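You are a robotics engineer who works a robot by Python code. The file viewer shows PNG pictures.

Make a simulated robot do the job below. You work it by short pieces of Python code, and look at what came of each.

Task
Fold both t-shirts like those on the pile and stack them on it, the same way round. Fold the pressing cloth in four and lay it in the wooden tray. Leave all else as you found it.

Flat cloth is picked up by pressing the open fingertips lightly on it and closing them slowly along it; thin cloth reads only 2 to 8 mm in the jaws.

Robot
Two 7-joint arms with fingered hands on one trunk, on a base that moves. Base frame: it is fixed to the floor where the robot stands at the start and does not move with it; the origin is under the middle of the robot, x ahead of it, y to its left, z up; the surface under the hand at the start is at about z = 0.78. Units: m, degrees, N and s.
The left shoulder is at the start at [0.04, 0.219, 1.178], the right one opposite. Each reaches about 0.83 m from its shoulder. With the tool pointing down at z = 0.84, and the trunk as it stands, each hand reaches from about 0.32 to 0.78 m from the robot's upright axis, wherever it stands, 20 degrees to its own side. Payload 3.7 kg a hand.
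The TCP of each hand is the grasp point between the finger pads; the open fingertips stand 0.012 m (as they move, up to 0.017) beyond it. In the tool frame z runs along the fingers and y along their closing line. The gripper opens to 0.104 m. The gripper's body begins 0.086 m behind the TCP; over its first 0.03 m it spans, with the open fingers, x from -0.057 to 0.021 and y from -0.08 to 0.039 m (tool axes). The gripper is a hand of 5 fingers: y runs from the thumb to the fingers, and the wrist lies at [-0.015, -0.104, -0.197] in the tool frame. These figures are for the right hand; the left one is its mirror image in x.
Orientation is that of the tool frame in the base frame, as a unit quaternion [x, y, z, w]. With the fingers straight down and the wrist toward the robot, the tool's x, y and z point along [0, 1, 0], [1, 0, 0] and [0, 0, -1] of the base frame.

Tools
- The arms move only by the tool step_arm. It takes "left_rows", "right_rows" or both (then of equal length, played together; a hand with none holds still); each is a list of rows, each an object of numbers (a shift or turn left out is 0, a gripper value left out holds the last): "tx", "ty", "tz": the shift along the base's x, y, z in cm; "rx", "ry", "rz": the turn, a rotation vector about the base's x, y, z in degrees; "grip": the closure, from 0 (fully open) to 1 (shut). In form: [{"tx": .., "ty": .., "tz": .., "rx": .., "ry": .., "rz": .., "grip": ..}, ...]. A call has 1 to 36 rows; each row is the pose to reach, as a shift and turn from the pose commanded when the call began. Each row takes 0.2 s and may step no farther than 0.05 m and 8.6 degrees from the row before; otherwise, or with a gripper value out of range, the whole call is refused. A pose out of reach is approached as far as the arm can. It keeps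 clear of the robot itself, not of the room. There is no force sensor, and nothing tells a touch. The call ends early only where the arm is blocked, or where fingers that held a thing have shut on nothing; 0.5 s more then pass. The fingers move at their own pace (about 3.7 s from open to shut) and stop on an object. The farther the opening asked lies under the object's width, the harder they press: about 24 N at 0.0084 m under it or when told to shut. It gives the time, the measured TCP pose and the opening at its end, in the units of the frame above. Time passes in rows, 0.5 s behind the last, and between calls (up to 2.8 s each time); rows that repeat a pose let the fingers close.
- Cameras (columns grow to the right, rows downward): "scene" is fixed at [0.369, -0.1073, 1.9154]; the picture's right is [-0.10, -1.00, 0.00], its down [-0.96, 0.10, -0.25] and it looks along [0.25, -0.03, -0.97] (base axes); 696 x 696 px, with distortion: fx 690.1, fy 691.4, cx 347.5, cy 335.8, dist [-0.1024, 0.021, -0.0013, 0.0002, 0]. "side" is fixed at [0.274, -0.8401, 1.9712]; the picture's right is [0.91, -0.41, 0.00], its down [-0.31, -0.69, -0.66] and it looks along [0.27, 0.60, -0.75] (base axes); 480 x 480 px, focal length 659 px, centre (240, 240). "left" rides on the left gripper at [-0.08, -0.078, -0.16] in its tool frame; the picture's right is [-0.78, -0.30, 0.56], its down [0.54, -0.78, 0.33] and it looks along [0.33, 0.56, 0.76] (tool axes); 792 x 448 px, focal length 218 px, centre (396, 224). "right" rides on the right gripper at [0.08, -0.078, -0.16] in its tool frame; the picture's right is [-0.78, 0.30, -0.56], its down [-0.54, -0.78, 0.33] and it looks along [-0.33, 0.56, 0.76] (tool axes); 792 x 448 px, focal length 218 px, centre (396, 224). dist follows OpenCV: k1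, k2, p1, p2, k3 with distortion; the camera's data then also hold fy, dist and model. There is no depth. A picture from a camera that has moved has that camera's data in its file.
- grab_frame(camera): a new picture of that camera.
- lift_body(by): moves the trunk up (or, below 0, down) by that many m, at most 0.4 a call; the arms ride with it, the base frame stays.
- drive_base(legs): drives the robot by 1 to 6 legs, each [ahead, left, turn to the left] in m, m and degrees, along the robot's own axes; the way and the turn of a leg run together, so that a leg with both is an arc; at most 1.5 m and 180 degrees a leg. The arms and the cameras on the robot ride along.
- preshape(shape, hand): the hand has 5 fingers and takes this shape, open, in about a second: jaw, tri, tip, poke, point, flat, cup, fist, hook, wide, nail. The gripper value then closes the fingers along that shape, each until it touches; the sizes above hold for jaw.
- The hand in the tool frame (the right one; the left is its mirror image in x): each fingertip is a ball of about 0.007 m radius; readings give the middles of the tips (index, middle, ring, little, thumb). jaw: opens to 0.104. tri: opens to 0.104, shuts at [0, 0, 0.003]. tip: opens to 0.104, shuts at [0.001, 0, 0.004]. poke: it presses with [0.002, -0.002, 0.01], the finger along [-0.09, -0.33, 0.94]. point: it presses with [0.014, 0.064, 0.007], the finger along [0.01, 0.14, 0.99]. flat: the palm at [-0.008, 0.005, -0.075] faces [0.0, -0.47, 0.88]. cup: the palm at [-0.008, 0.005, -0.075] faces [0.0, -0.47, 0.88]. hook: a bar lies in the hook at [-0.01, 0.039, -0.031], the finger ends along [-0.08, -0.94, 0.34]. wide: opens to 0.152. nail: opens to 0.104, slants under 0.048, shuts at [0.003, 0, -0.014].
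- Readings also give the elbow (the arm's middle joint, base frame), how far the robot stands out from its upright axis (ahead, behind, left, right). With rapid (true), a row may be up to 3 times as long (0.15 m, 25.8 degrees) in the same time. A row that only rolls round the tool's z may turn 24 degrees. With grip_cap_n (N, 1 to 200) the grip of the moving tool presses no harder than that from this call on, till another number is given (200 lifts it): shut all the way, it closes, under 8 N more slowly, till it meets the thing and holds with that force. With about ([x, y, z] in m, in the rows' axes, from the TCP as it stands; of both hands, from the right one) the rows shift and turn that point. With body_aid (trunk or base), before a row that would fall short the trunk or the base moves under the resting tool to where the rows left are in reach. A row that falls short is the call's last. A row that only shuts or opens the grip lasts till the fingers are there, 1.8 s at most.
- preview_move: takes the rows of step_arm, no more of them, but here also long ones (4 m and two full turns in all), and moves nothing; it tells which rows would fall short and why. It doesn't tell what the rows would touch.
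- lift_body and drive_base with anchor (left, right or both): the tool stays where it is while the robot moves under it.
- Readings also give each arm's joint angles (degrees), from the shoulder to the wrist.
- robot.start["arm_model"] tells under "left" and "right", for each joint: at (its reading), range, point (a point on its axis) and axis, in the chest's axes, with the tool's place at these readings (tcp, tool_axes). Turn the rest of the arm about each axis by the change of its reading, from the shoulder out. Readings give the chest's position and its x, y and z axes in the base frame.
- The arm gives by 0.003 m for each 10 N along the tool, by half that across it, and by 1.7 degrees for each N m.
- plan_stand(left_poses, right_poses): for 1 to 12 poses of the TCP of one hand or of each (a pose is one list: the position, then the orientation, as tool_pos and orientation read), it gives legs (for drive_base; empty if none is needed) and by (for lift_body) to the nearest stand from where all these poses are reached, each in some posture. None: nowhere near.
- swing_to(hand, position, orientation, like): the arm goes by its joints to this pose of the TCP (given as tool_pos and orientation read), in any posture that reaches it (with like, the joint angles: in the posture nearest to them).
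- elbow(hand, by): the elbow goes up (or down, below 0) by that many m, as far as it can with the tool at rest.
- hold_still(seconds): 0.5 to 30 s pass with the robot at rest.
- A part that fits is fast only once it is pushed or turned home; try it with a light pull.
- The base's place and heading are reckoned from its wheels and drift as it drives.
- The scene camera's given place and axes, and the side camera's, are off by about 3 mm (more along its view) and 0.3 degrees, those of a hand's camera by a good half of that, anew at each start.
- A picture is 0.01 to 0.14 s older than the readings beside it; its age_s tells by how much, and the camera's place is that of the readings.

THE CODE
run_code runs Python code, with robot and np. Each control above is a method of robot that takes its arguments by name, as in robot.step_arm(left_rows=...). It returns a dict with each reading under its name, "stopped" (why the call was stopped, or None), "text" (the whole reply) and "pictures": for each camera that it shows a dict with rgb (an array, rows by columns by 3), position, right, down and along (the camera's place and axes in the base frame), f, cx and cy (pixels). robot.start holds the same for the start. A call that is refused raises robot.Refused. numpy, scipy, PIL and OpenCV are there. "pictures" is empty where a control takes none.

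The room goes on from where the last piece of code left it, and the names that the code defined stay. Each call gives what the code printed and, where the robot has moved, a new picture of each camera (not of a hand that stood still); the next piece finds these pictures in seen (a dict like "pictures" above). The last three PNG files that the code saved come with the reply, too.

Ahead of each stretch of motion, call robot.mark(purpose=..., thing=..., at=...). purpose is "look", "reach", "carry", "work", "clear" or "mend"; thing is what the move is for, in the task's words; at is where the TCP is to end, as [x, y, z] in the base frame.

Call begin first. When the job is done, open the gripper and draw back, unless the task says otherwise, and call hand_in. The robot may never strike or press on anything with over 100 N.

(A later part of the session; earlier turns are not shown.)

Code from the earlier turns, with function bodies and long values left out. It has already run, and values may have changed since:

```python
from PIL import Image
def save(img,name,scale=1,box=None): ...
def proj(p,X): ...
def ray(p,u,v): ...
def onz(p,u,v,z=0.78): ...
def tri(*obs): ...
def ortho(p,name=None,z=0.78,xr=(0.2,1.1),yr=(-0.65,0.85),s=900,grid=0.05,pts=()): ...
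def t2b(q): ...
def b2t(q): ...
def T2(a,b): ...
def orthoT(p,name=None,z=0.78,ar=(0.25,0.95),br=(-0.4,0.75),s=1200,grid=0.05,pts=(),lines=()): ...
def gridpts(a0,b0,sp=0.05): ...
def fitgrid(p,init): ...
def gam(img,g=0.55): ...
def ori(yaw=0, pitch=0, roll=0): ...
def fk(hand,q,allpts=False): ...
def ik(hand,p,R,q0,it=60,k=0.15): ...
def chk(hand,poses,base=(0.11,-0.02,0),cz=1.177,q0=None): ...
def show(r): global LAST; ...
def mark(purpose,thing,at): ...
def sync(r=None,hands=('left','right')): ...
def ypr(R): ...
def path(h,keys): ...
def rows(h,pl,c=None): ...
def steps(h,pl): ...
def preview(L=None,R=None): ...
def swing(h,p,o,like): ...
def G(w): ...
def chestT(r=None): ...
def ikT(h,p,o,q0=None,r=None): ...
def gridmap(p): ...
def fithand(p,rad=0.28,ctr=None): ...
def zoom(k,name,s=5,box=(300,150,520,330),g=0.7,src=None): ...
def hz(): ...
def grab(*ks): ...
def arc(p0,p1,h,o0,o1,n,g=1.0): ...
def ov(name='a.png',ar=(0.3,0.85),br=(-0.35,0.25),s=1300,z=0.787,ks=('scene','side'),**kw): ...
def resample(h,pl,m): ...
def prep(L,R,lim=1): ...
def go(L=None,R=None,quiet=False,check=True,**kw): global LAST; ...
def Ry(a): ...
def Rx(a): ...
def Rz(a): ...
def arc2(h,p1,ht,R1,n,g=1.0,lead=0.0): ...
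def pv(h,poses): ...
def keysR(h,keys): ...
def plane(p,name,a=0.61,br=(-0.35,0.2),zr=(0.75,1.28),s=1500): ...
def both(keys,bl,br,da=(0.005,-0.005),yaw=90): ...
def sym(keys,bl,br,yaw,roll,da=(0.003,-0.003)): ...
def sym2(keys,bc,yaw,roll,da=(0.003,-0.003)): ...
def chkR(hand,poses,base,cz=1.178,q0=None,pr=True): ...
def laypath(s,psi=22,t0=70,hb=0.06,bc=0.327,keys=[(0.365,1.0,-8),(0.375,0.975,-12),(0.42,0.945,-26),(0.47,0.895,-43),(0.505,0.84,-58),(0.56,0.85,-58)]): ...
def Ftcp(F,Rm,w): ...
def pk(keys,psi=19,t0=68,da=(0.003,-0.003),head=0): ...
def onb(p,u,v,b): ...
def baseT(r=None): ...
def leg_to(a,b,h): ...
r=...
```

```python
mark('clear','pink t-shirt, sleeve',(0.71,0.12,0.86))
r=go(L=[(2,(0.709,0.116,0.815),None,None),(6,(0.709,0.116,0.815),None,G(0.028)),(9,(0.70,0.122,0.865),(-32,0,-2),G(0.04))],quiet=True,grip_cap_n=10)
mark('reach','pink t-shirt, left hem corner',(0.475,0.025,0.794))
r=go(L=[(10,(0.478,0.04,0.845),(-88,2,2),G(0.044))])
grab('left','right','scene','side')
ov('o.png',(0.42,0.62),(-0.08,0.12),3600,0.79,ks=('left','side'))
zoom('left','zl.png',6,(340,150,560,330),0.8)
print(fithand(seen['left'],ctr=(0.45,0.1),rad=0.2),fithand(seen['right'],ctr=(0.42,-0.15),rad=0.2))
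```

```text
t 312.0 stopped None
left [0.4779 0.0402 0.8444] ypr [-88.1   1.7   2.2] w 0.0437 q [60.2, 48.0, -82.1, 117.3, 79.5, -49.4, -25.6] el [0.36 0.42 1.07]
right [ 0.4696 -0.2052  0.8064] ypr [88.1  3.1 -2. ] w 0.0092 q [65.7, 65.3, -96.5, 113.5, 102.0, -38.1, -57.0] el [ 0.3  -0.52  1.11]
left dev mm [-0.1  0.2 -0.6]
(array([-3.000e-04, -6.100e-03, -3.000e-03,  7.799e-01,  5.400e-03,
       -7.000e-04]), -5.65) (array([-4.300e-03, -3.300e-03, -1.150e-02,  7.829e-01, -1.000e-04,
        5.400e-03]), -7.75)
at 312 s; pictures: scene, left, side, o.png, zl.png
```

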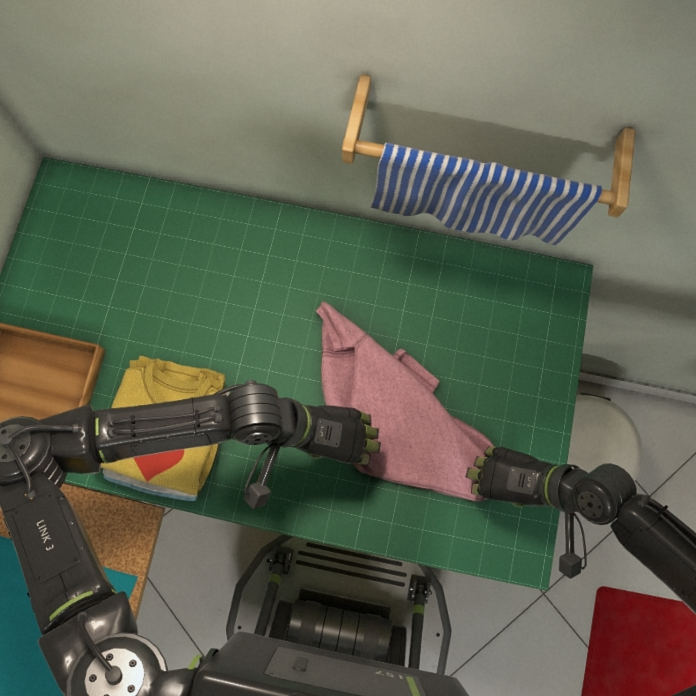

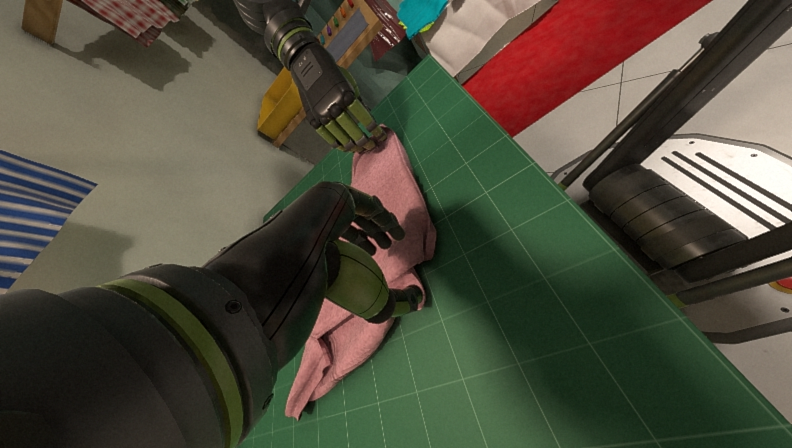

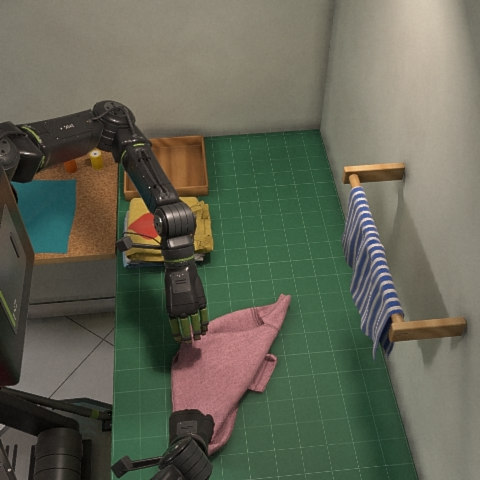

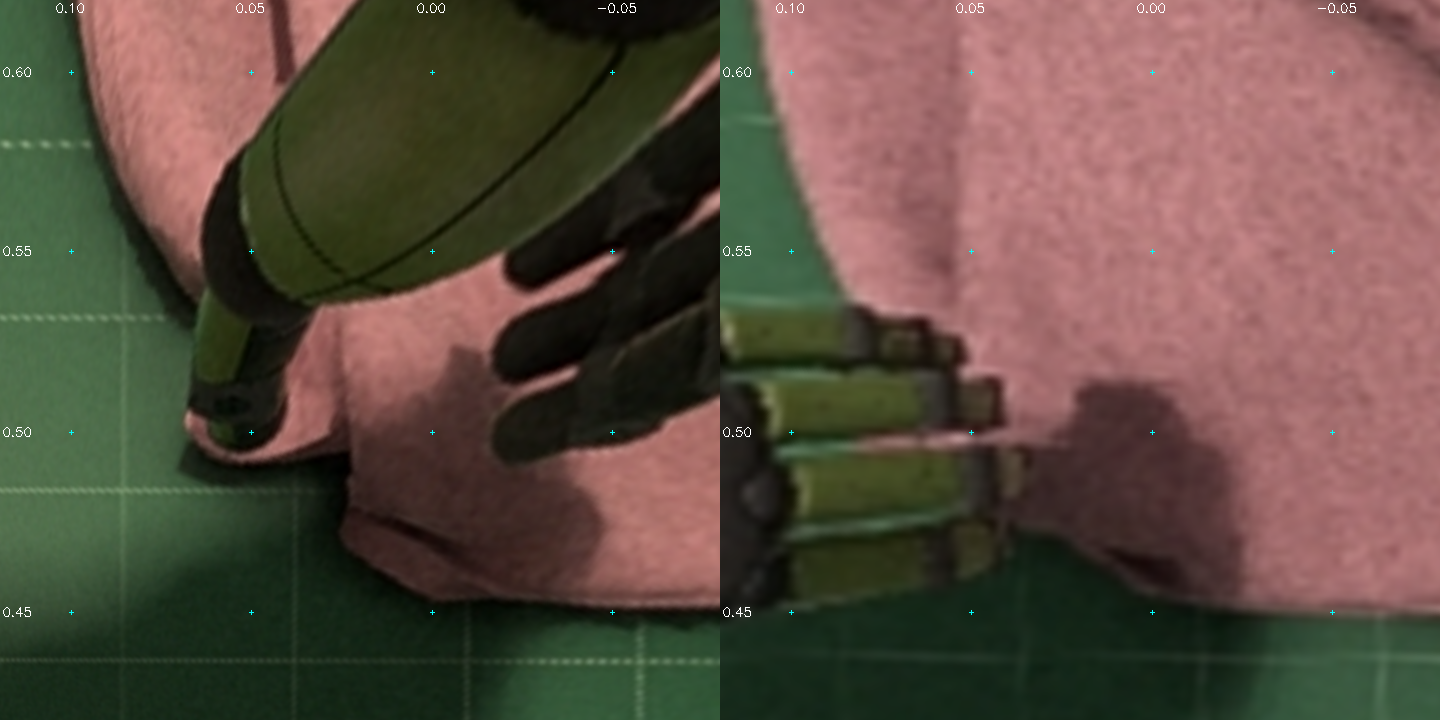

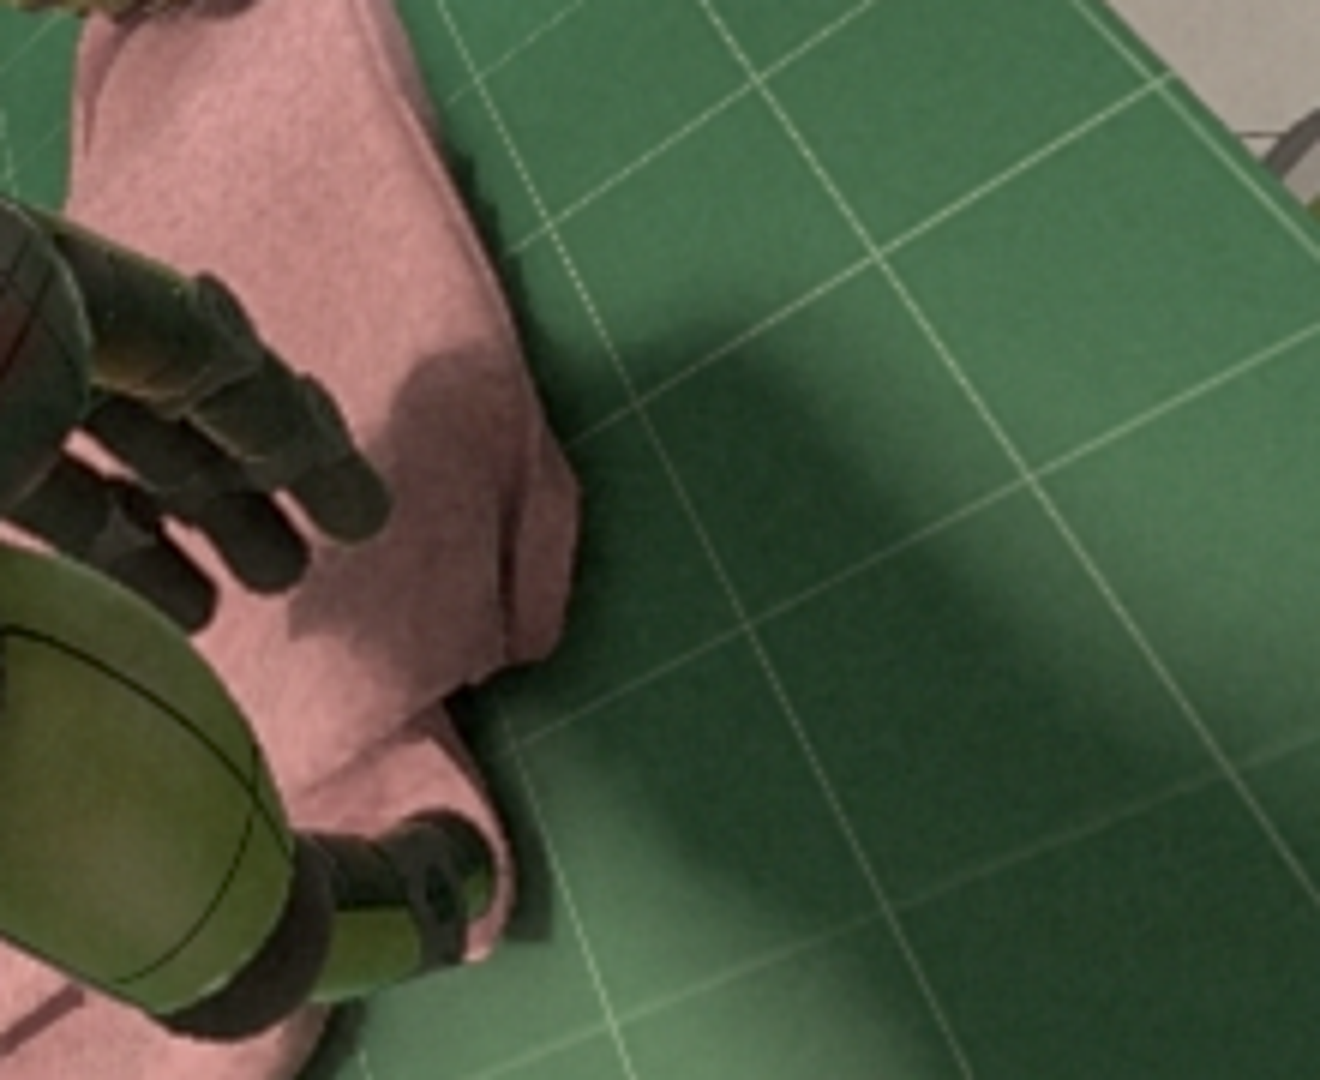

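```python
r=go(L=[(3,(0.471,0.012,0.822),(-94,2,7),None),(7,(0.470,0.004,0.7925),(-95,2,7),None)],grip_cap_n=10)
grab('left','right'); zoom('left','zl.png',6,(320,170,520,330),0.7)
```

```text
t 313.8 stopped None
left [0.4697 0.0035 0.7949] ypr [-94.9   1.8   6.9] w 0.0447 q [56.2, 40.8, -86.9, 112.6, 70.7, -44.4, -29.6] el [0.37 0.39 1.04]
right [ 0.4692 -0.2053  0.8066] ypr [88.1  3.2 -2.1] w 0.0092 q [65.6, 65.3, -96.5, 113.4, 102.0, -38.0, -57.1] el [ 0.3  -0.52  1.11]
left dev mm [-0.3 -0.5  2.4]
at 314 s; pictures: scene, left, side, zl.png
```

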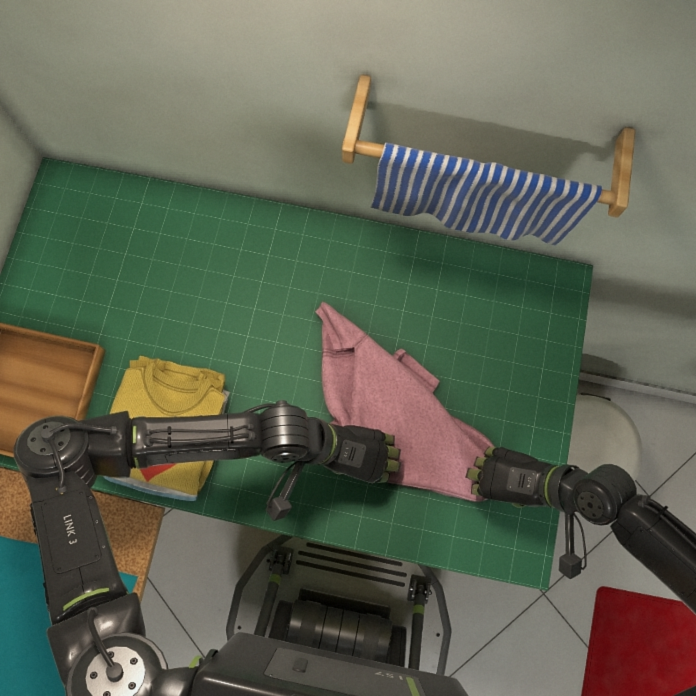

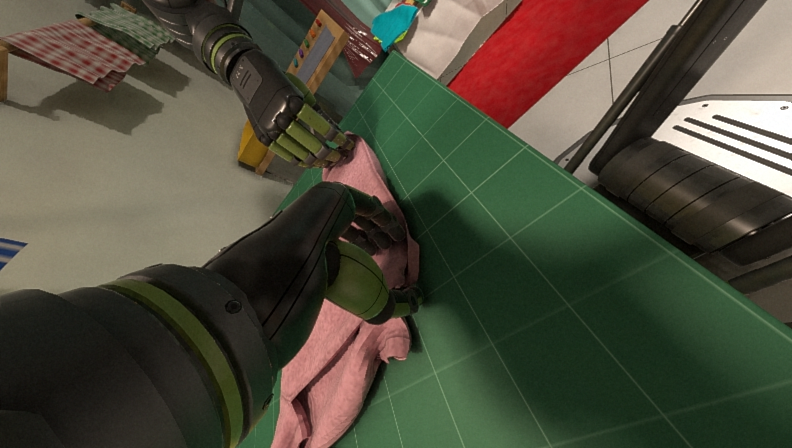

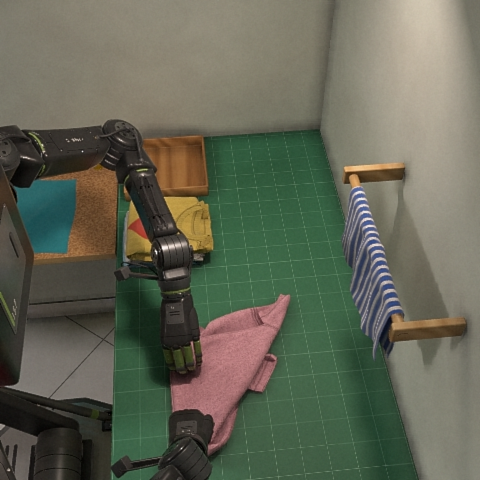

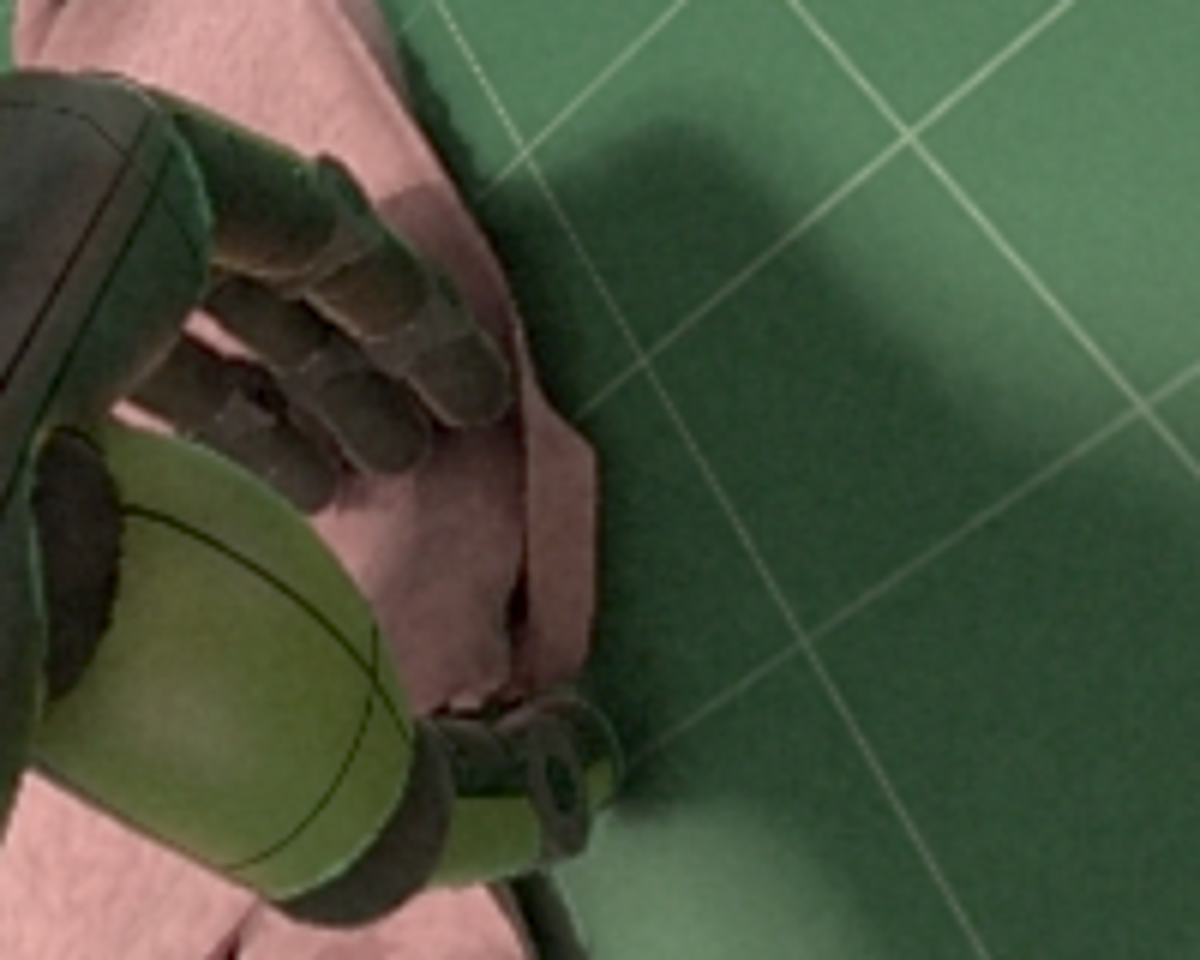

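```python
mark('work','pink t-shirt, pinch left hem corner',(0.471,-0.009,0.7925))
r=go(L=[(9,(0.472,-0.009,0.7925),None,1.0),(11,None,None,1.0)],grip_cap_n=10)
grab('left'); zoom('left','zl.png',6,(320,170,520,330),0.7)
print(r['left_fingertips'])
```

```text
t 316.6 stopped None
left [ 0.4715 -0.009   0.7936] ypr [-94.9   1.9   6.8] w 0.0162 q [56.1, 38.6, -86.8, 111.5, 69.7, -44.7, -28.3] el [0.38 0.38 1.03]
right [ 0.4695 -0.2054  0.8064] ypr [87.9  3.1 -2. ] w 0.0092 q [65.6, 65.3, -96.5, 113.4, 102.0, -38.0, -57.1] el [ 0.3  -0.52  1.11]
left dev mm [-0.5  0.   1.1]
[[-0.0062, 0.0102, 0.0019], [0.0107, 0.0131, 0.0023], [0.0287, 0.0105, -0.0003], [0.0431, 0.0131, -0.011], [-0.0015, -0.0045, -0.0001]]
at 317 s; pictures: scene, left, side, zl.png
```

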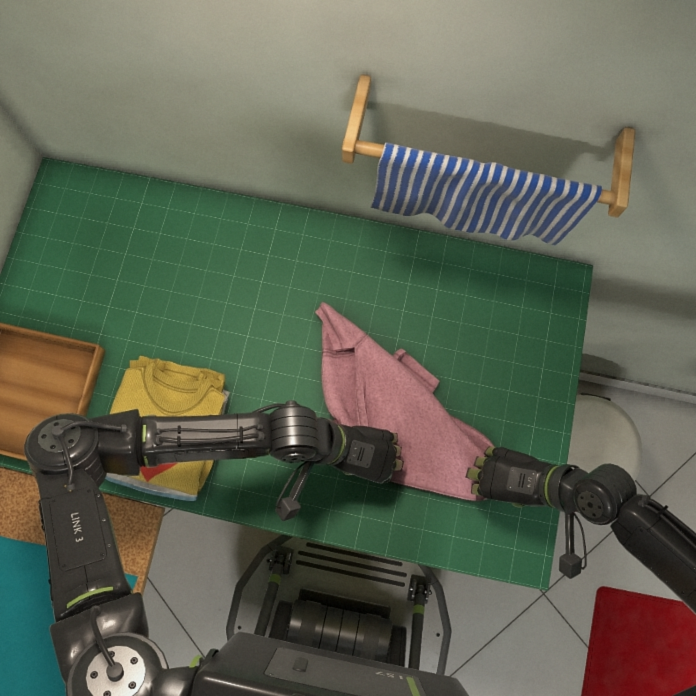

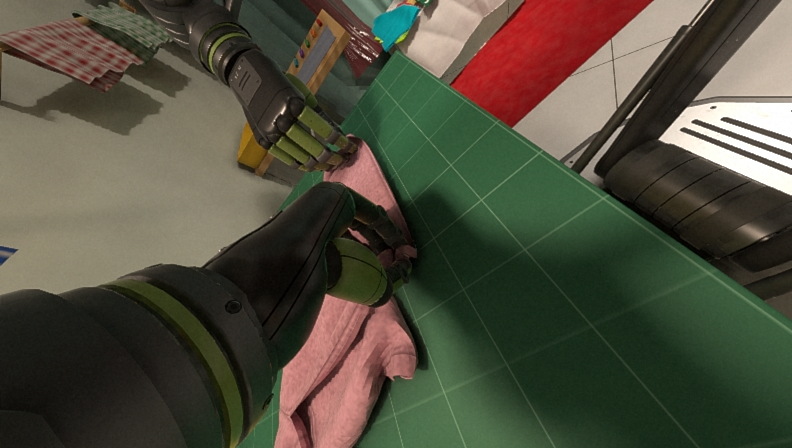

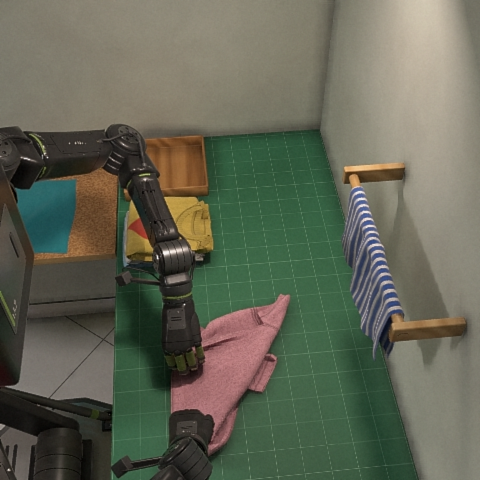

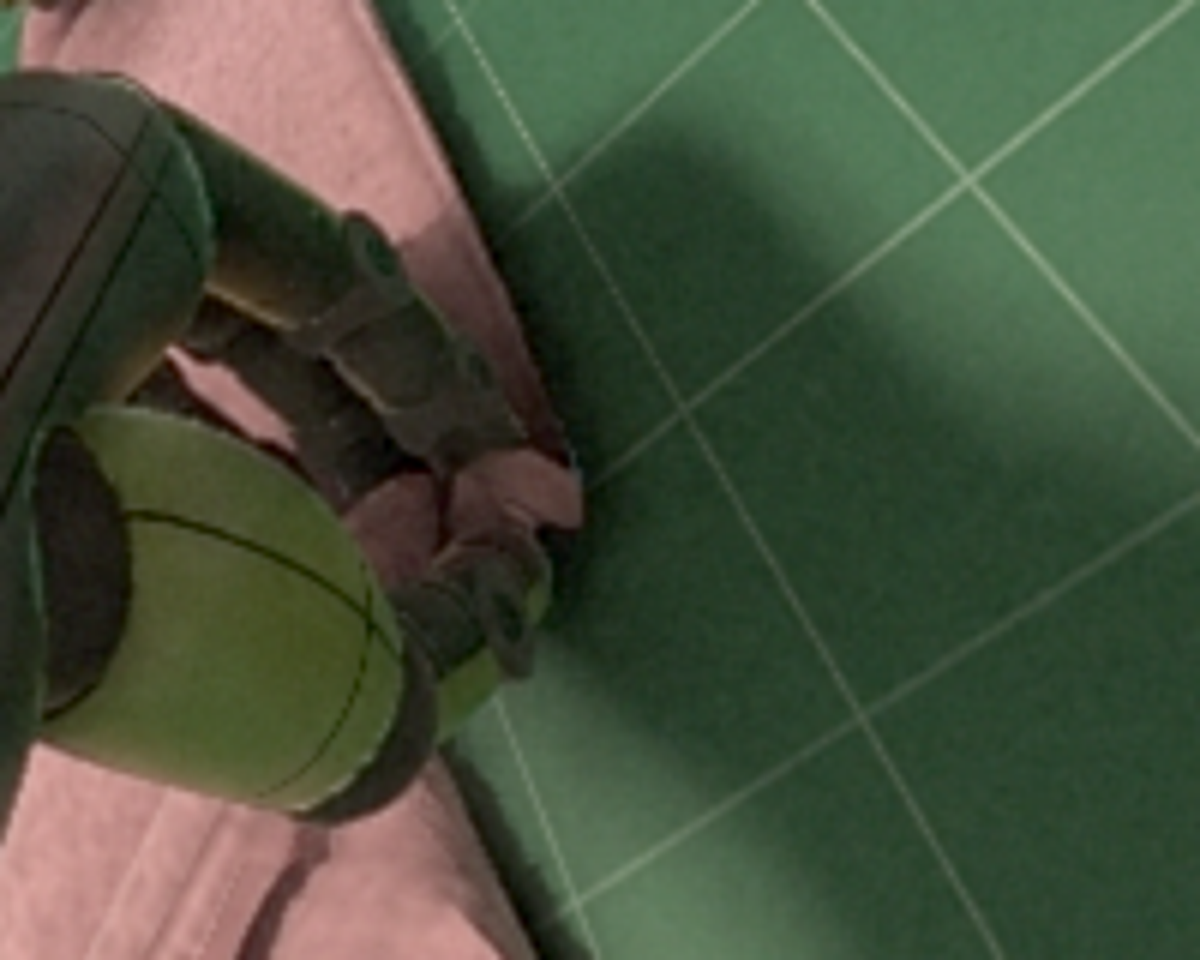

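```python
mark('work','pink t-shirt, hang it out by the hem',(0.47,0.036,1.24))
L=keysR('left',[(3,(0.474,-0.005,0.83),Ry(-4)@ori(-93,2,4)),(10,(0.50,0.02,0.98),Ry(-22)@ori(-90,2,0))])
R=keysR('right',[(3,(0.470,-0.200,0.835),Ry(-4)@ori(89,2,-1)),(10,(0.494,-0.176,0.98),Ry(-22)@ori(90,2,0))])
r=go(L,R,grip_cap_n=10)
grab('left','right','scene','side'); hz()
zoom('side','z.png',4,(100,200,380,480),0.8)
```

```text
t 319.1 stopped None
left [0.5    0.0202 0.9795] ypr [-90.9   1.9  21.9] w 0.0057 q [73.7, 47.5, -74.4, 131.4, 70.4, -57.8, -13.1] el [0.38 0.42 1.12]
right [ 0.494  -0.1768  0.9803] ypr [ 90.5   1.6 -22. ] w 0.0091 q [85.2, 70.9, -87.0, 133.6, 89.8, -46.3, -35.9] el [ 0.28 -0.54  1.17]
left dev mm [ 0.   0.2 -0.5]
right dev mm [ 0.  -0.8  0.3]
at 319 s; pictures: scene, right, left, side, h.png, z.png
```

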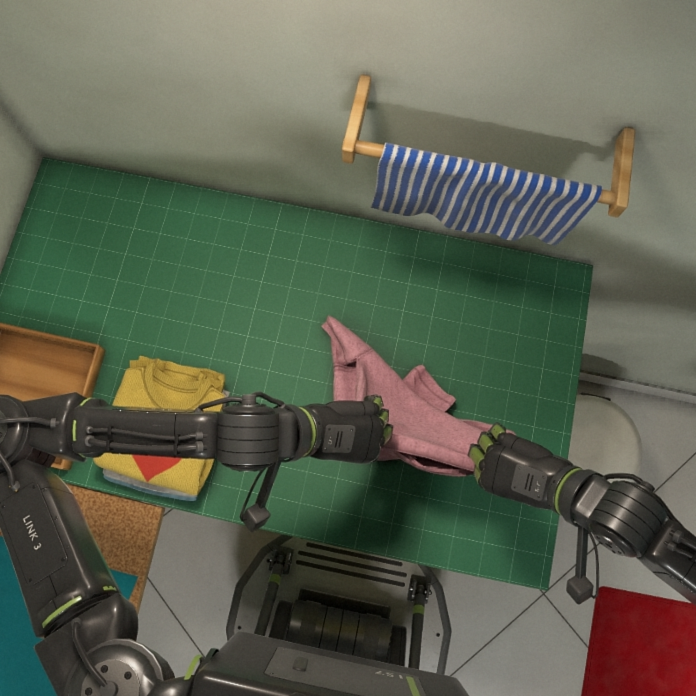

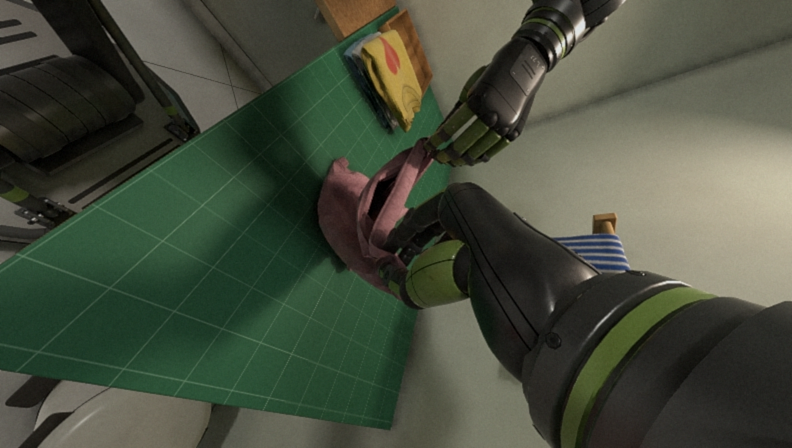

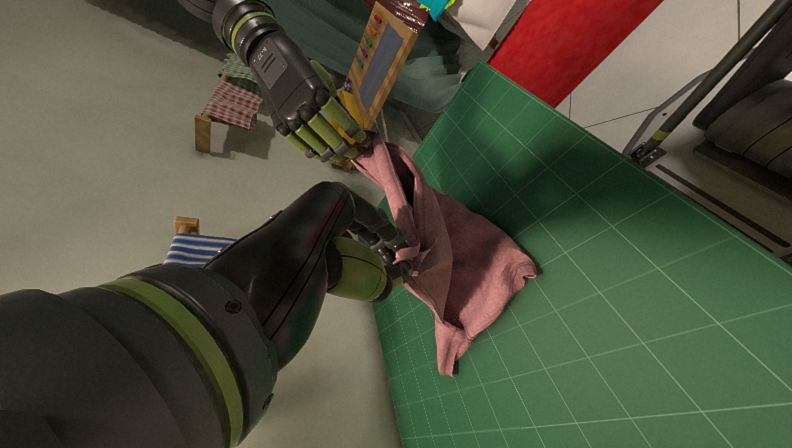

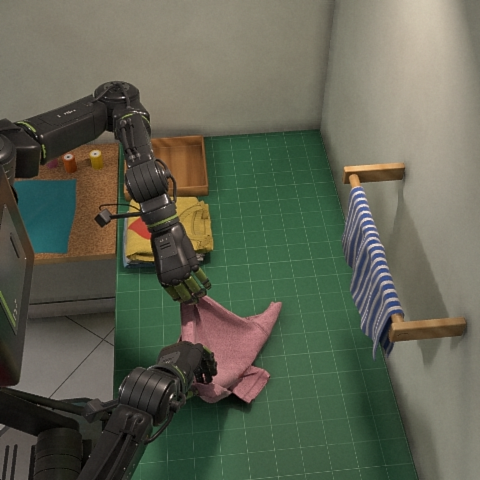

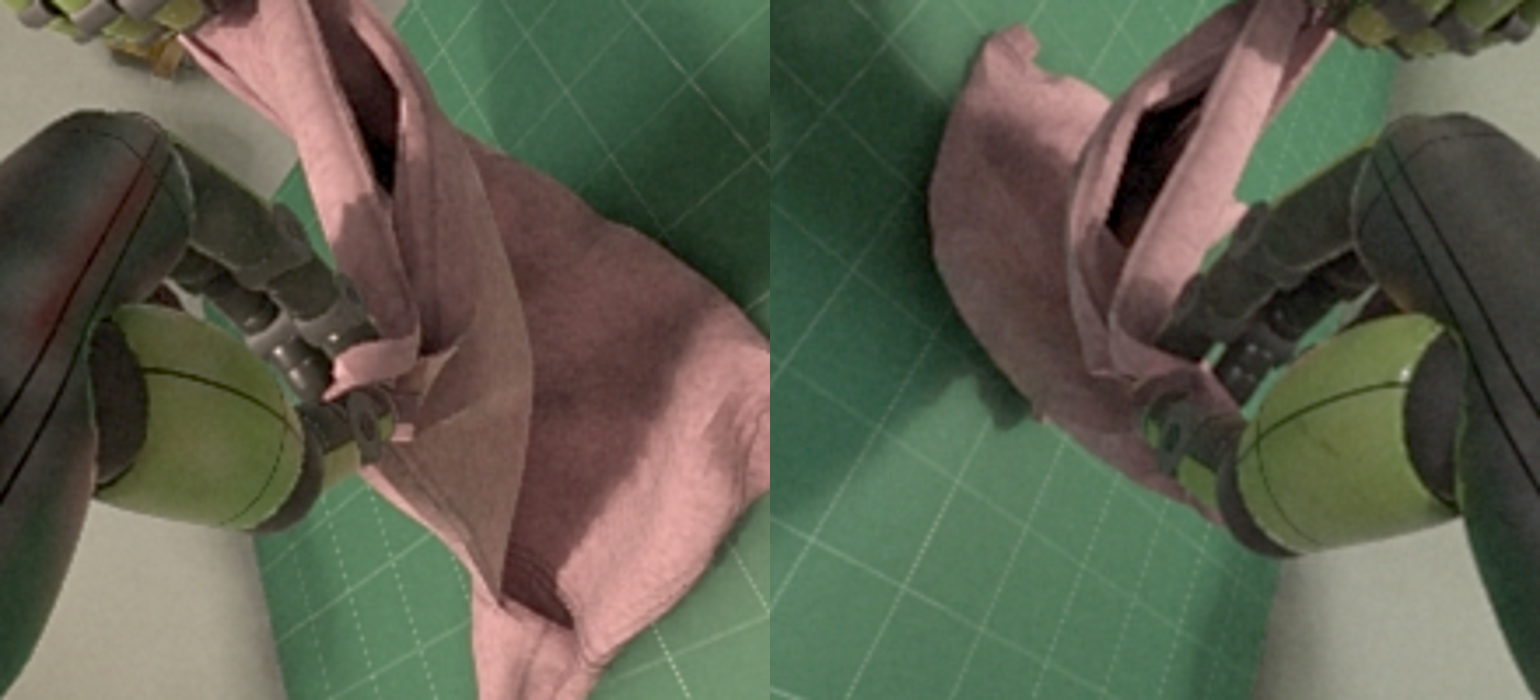

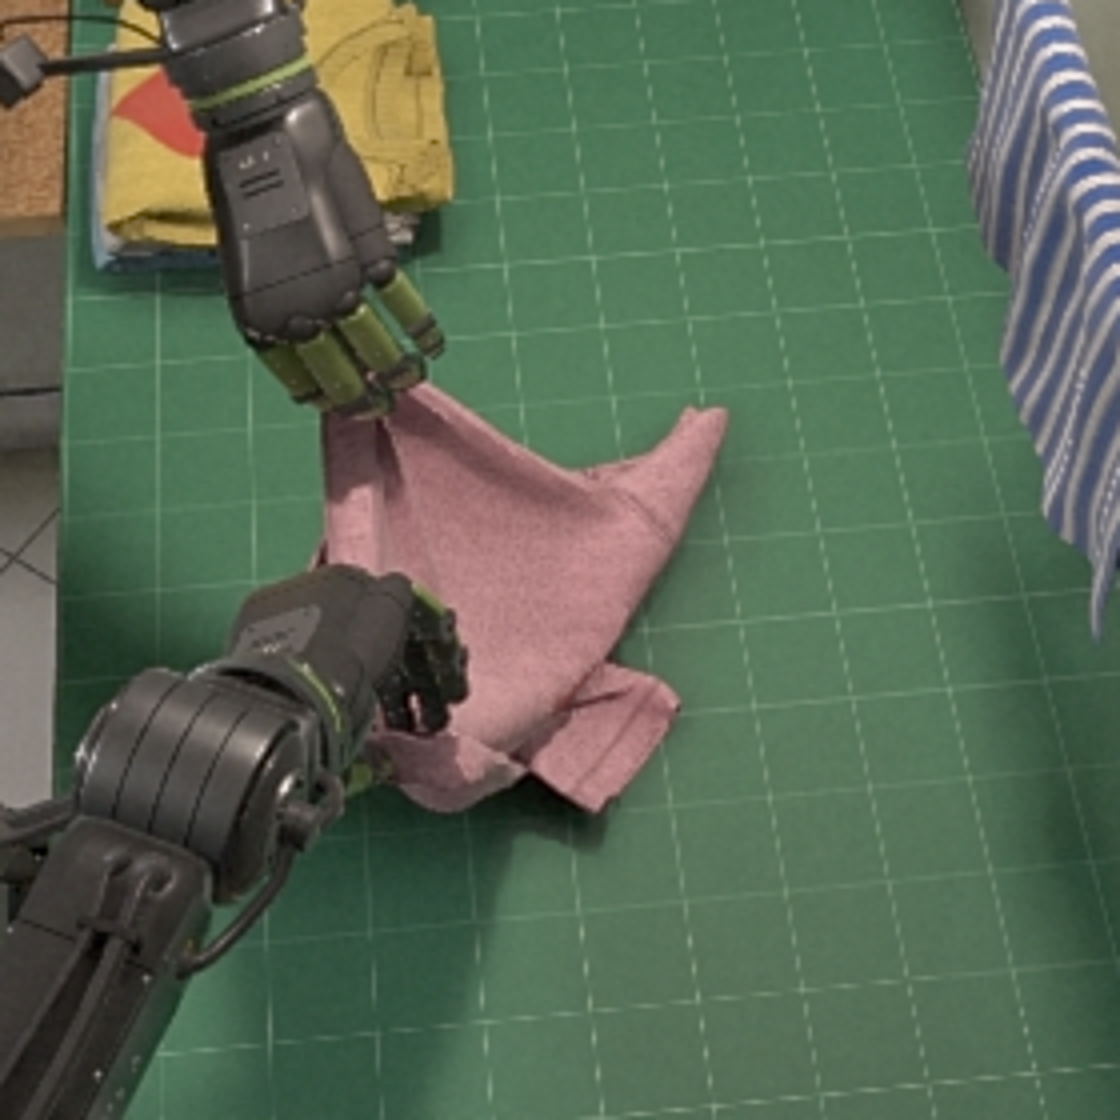

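```python
zoom('left','zl.png',9,(365,190,485,310),0.6); zoom('right','zr.png',9,(345,115,465,275),0.6)
print(r['left_fingertips'],r['right_fingertips'])
```

```text
[[-0.006, 0.0087, 0.0029], [0.0104, 0.012, 0.0024], [0.0278, 0.0063, 0.0007], [0.042, 0.0074, -0.0117], [-0.0002, -0.006, 0.0018]] [[0.0056, 0.0093, 0.003], [-0.0109, 0.0108, 0.0032], [-0.0271, 0.0079, 0.0005], [-0.0423, 0.0077, -0.0117], [0.0007, -0.0057, 0.0016]]
at 319 s; pictures: zl.png, zr.png
```

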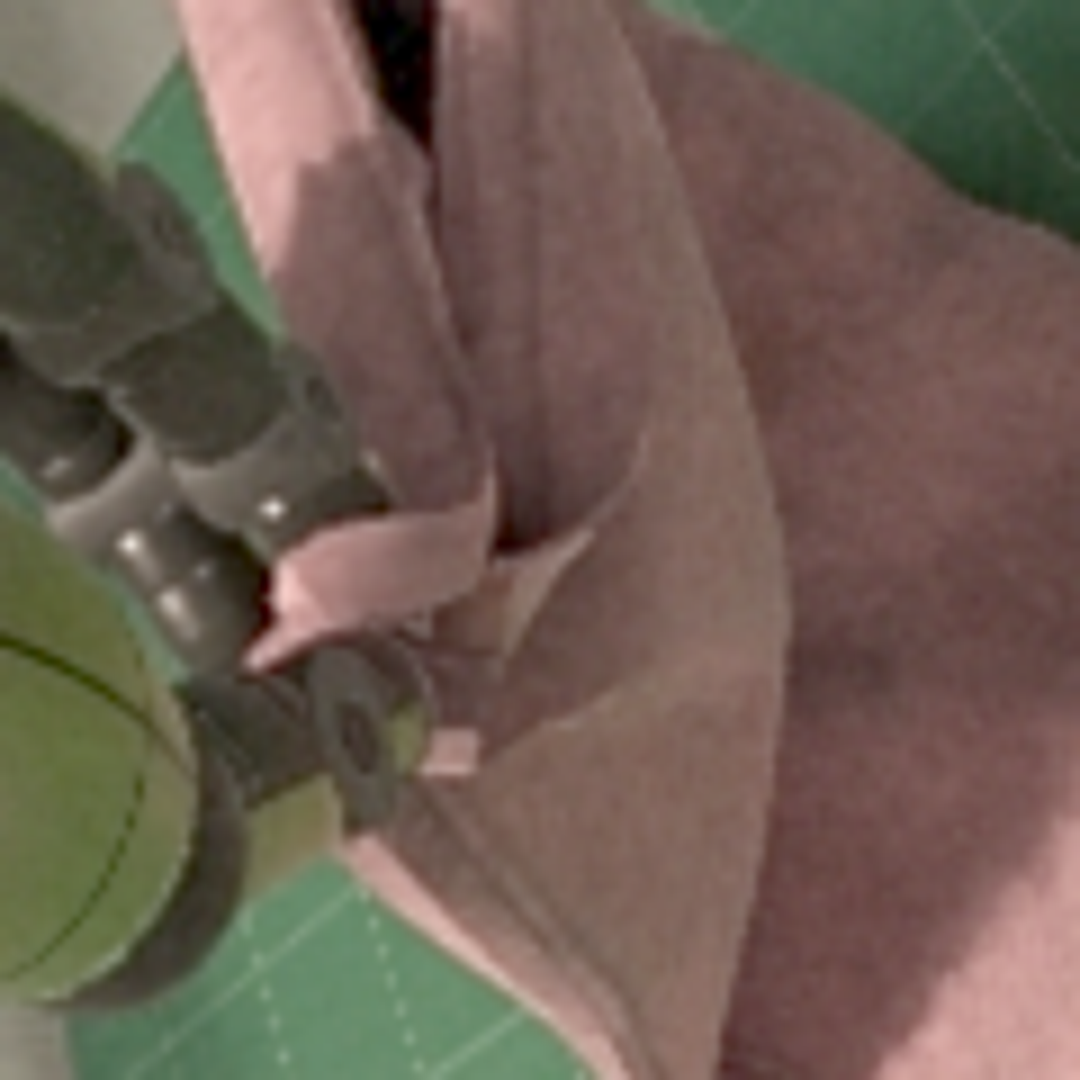

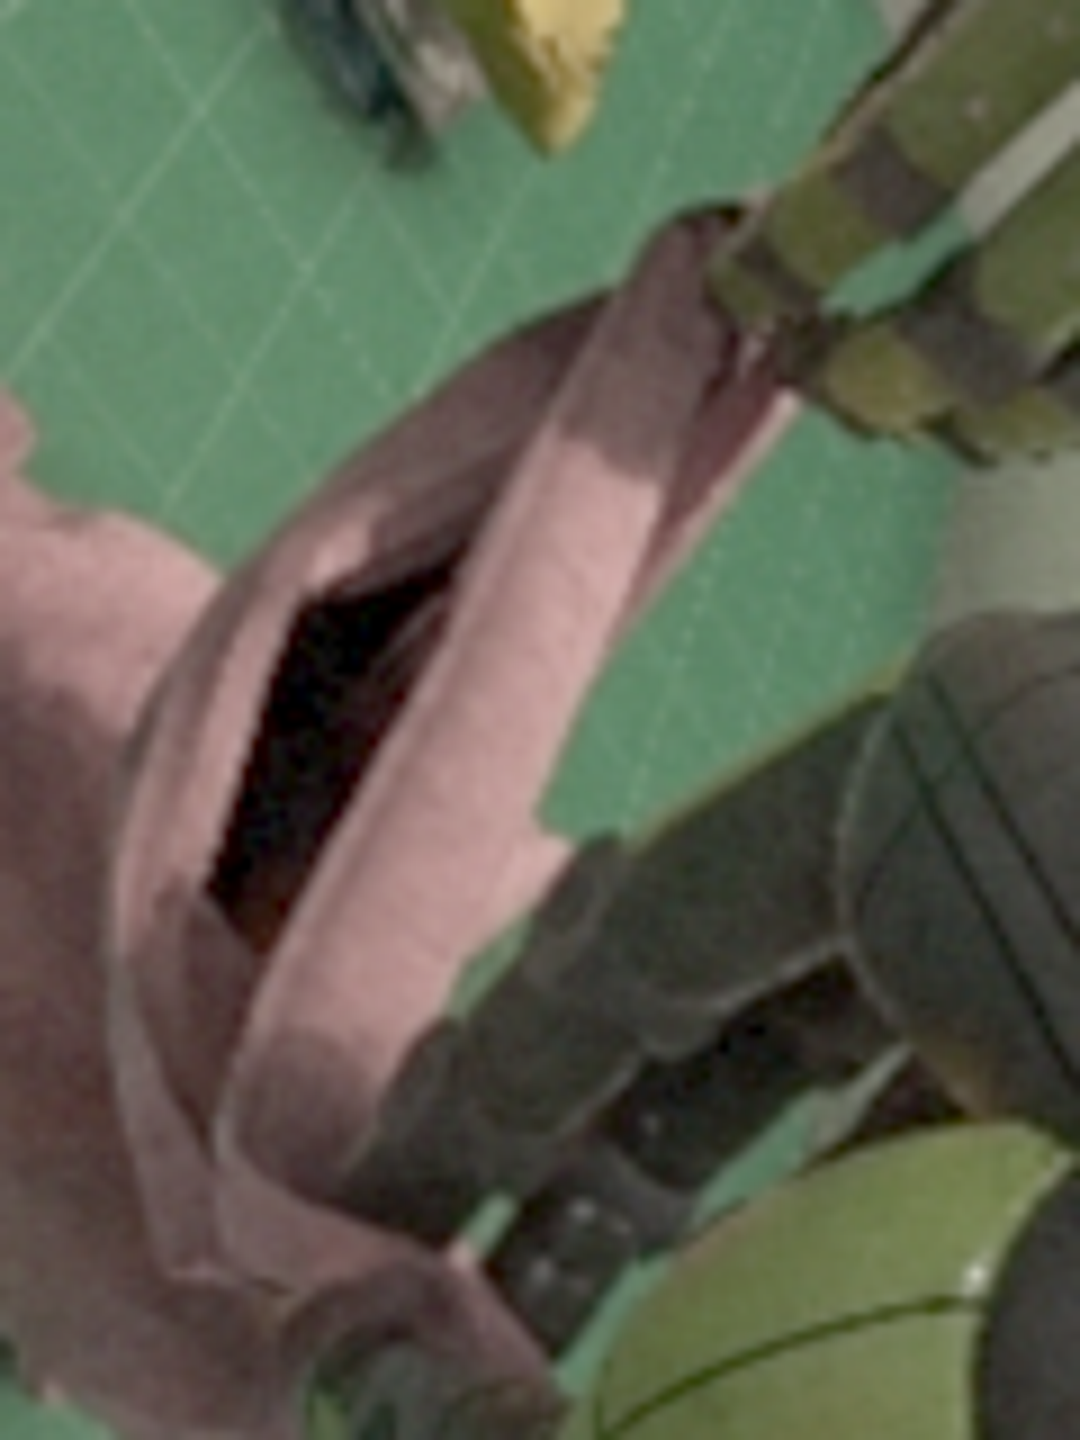

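```python
L,R=both([(8,0.52,1.12,34,2),(16,0.50,1.235,42,2)],0.032,-0.161,da=(0.003,-0.003))
r=go(L,R,grip_cap_n=10)
grab('left','right','scene','side'); hz()
zoom('side','z.png',3,(60,120,380,480),0.8)
```

```text
t 322.7 stopped None
left [0.5036 0.0322 1.2352] ypr [-91.2   1.5  41.9] w 0.0056 q [105.0, 43.8, -56.9, 126.0, 91.5, -74.2, -14.3] el [0.39 0.4  1.25]
right [ 0.4971 -0.1616  1.2355] ypr [ 91.5   1.5 -41.9] w 0.0091 q [113.0, 63.0, -65.4, 127.5, 106.4, -66.6, -29.8] el [ 0.3  -0.52  1.25]
left dev mm [0.6 0.2 0.2]
right dev mm [ 0.1 -0.6  0.5]
at 323 s; pictures: scene, right, left, side, h.png, z.png
```

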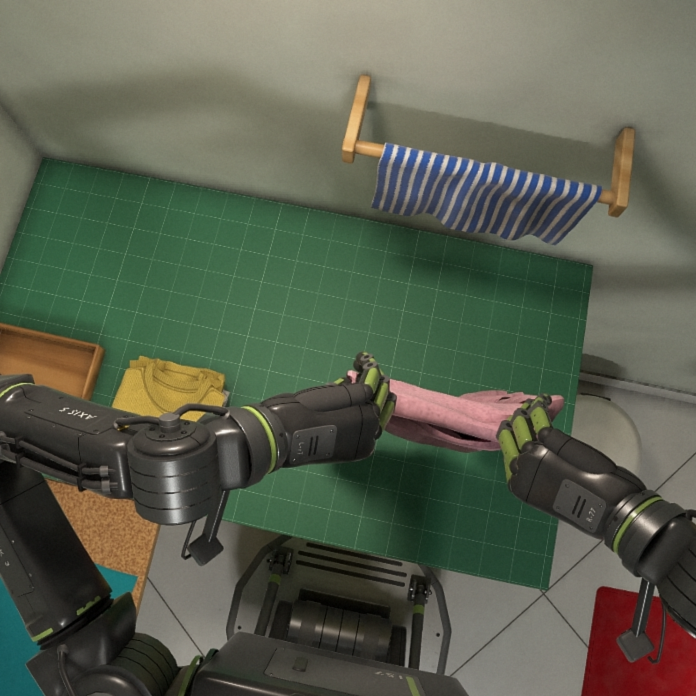

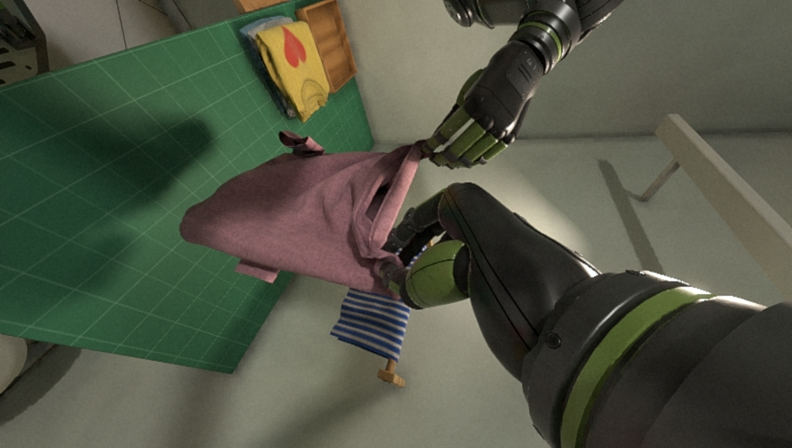

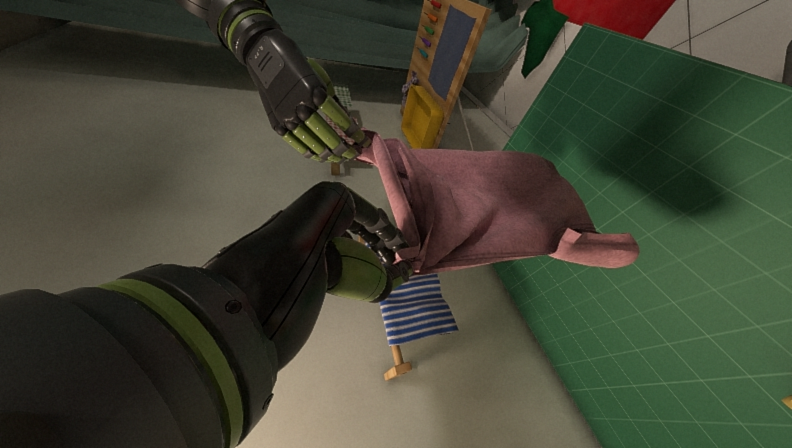

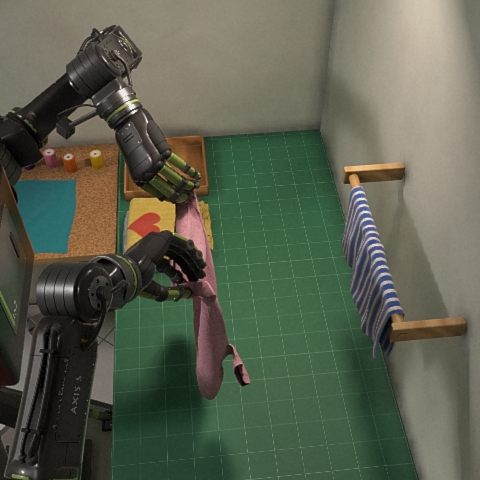

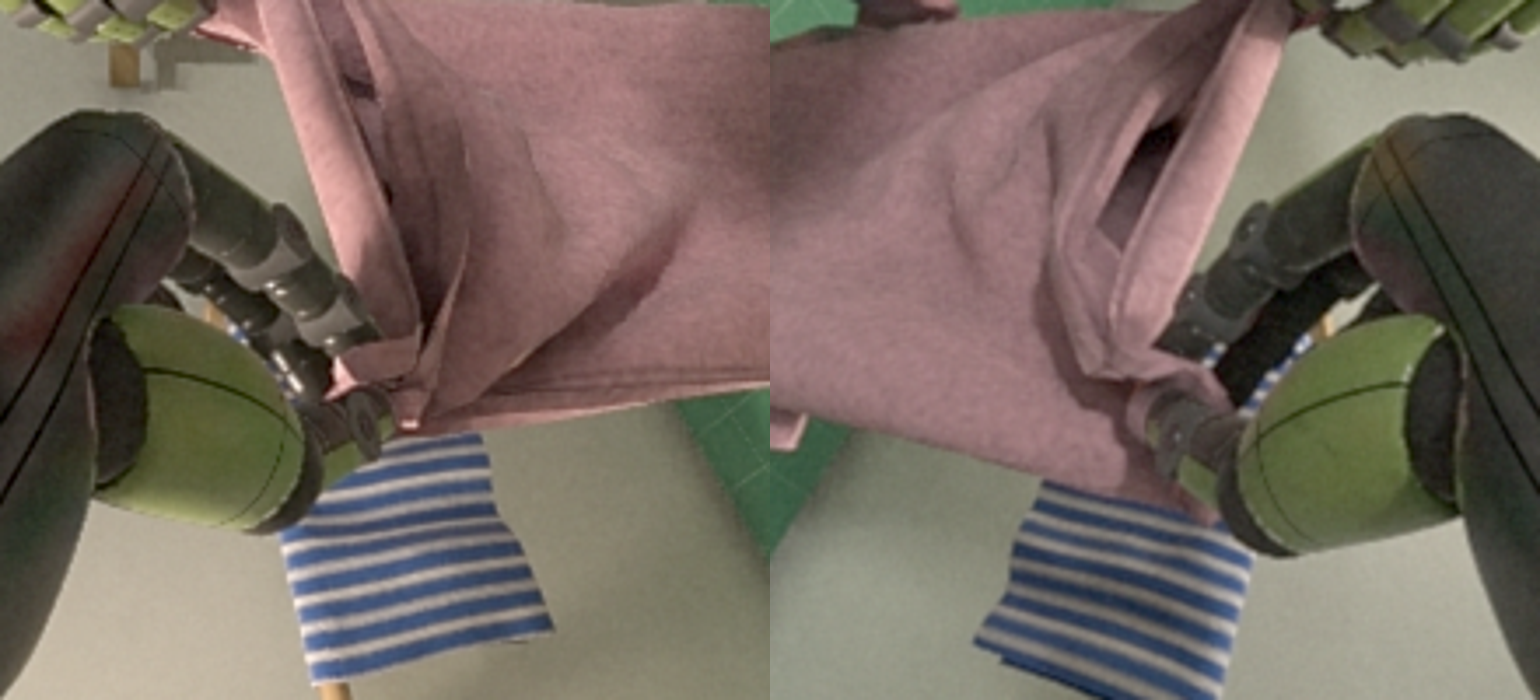

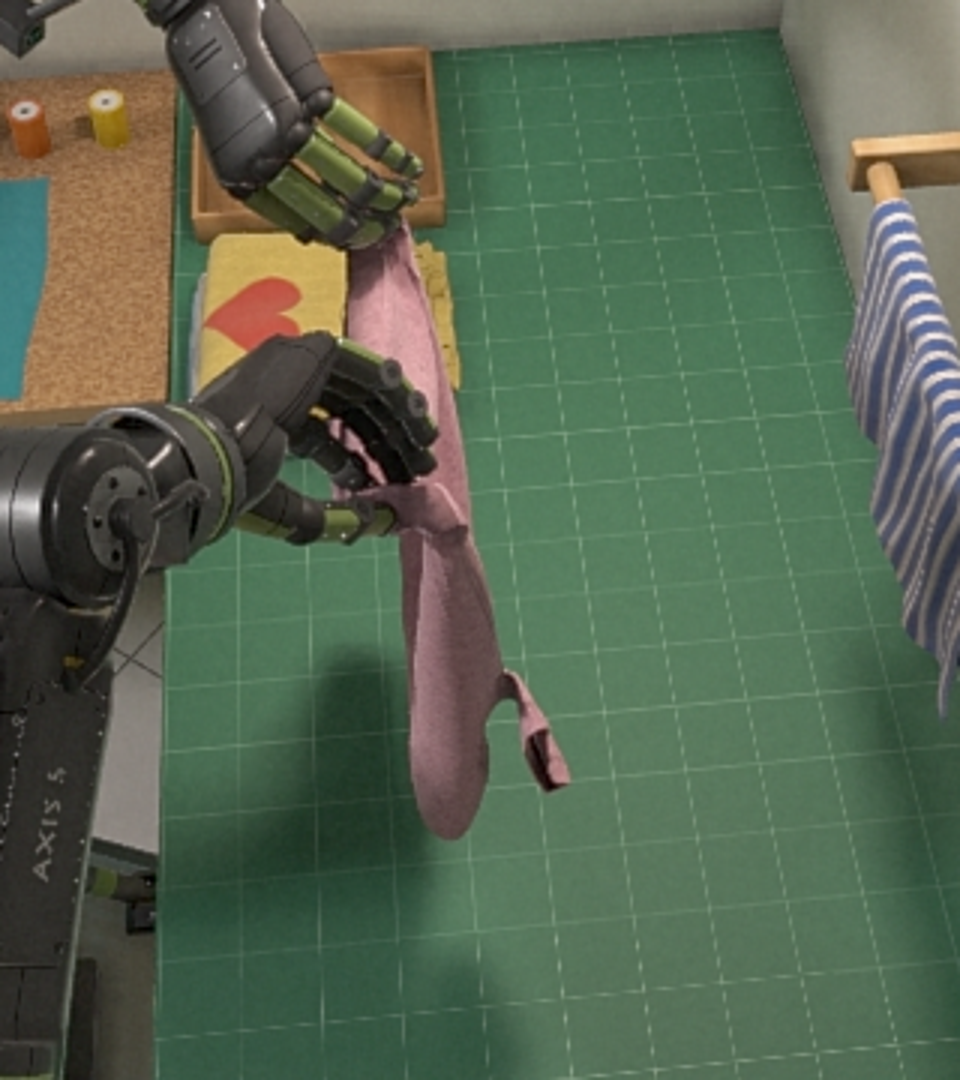

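```python
ims=[]
for k in ('left','right'):
    plane(seen[k],'tmp.bmp',a=0.50,br=(-0.35,0.22),zr=(0.78,1.28),s=1400); ims.append(np.array(Image.open('tmp.bmp')))
Image.fromarray(np.hstack(ims)).save('o.png')
zoom('scene','z.png',5,(330,340,590,480),0.8)
```

```text
at 323 s; pictures: o.png, z.png
```

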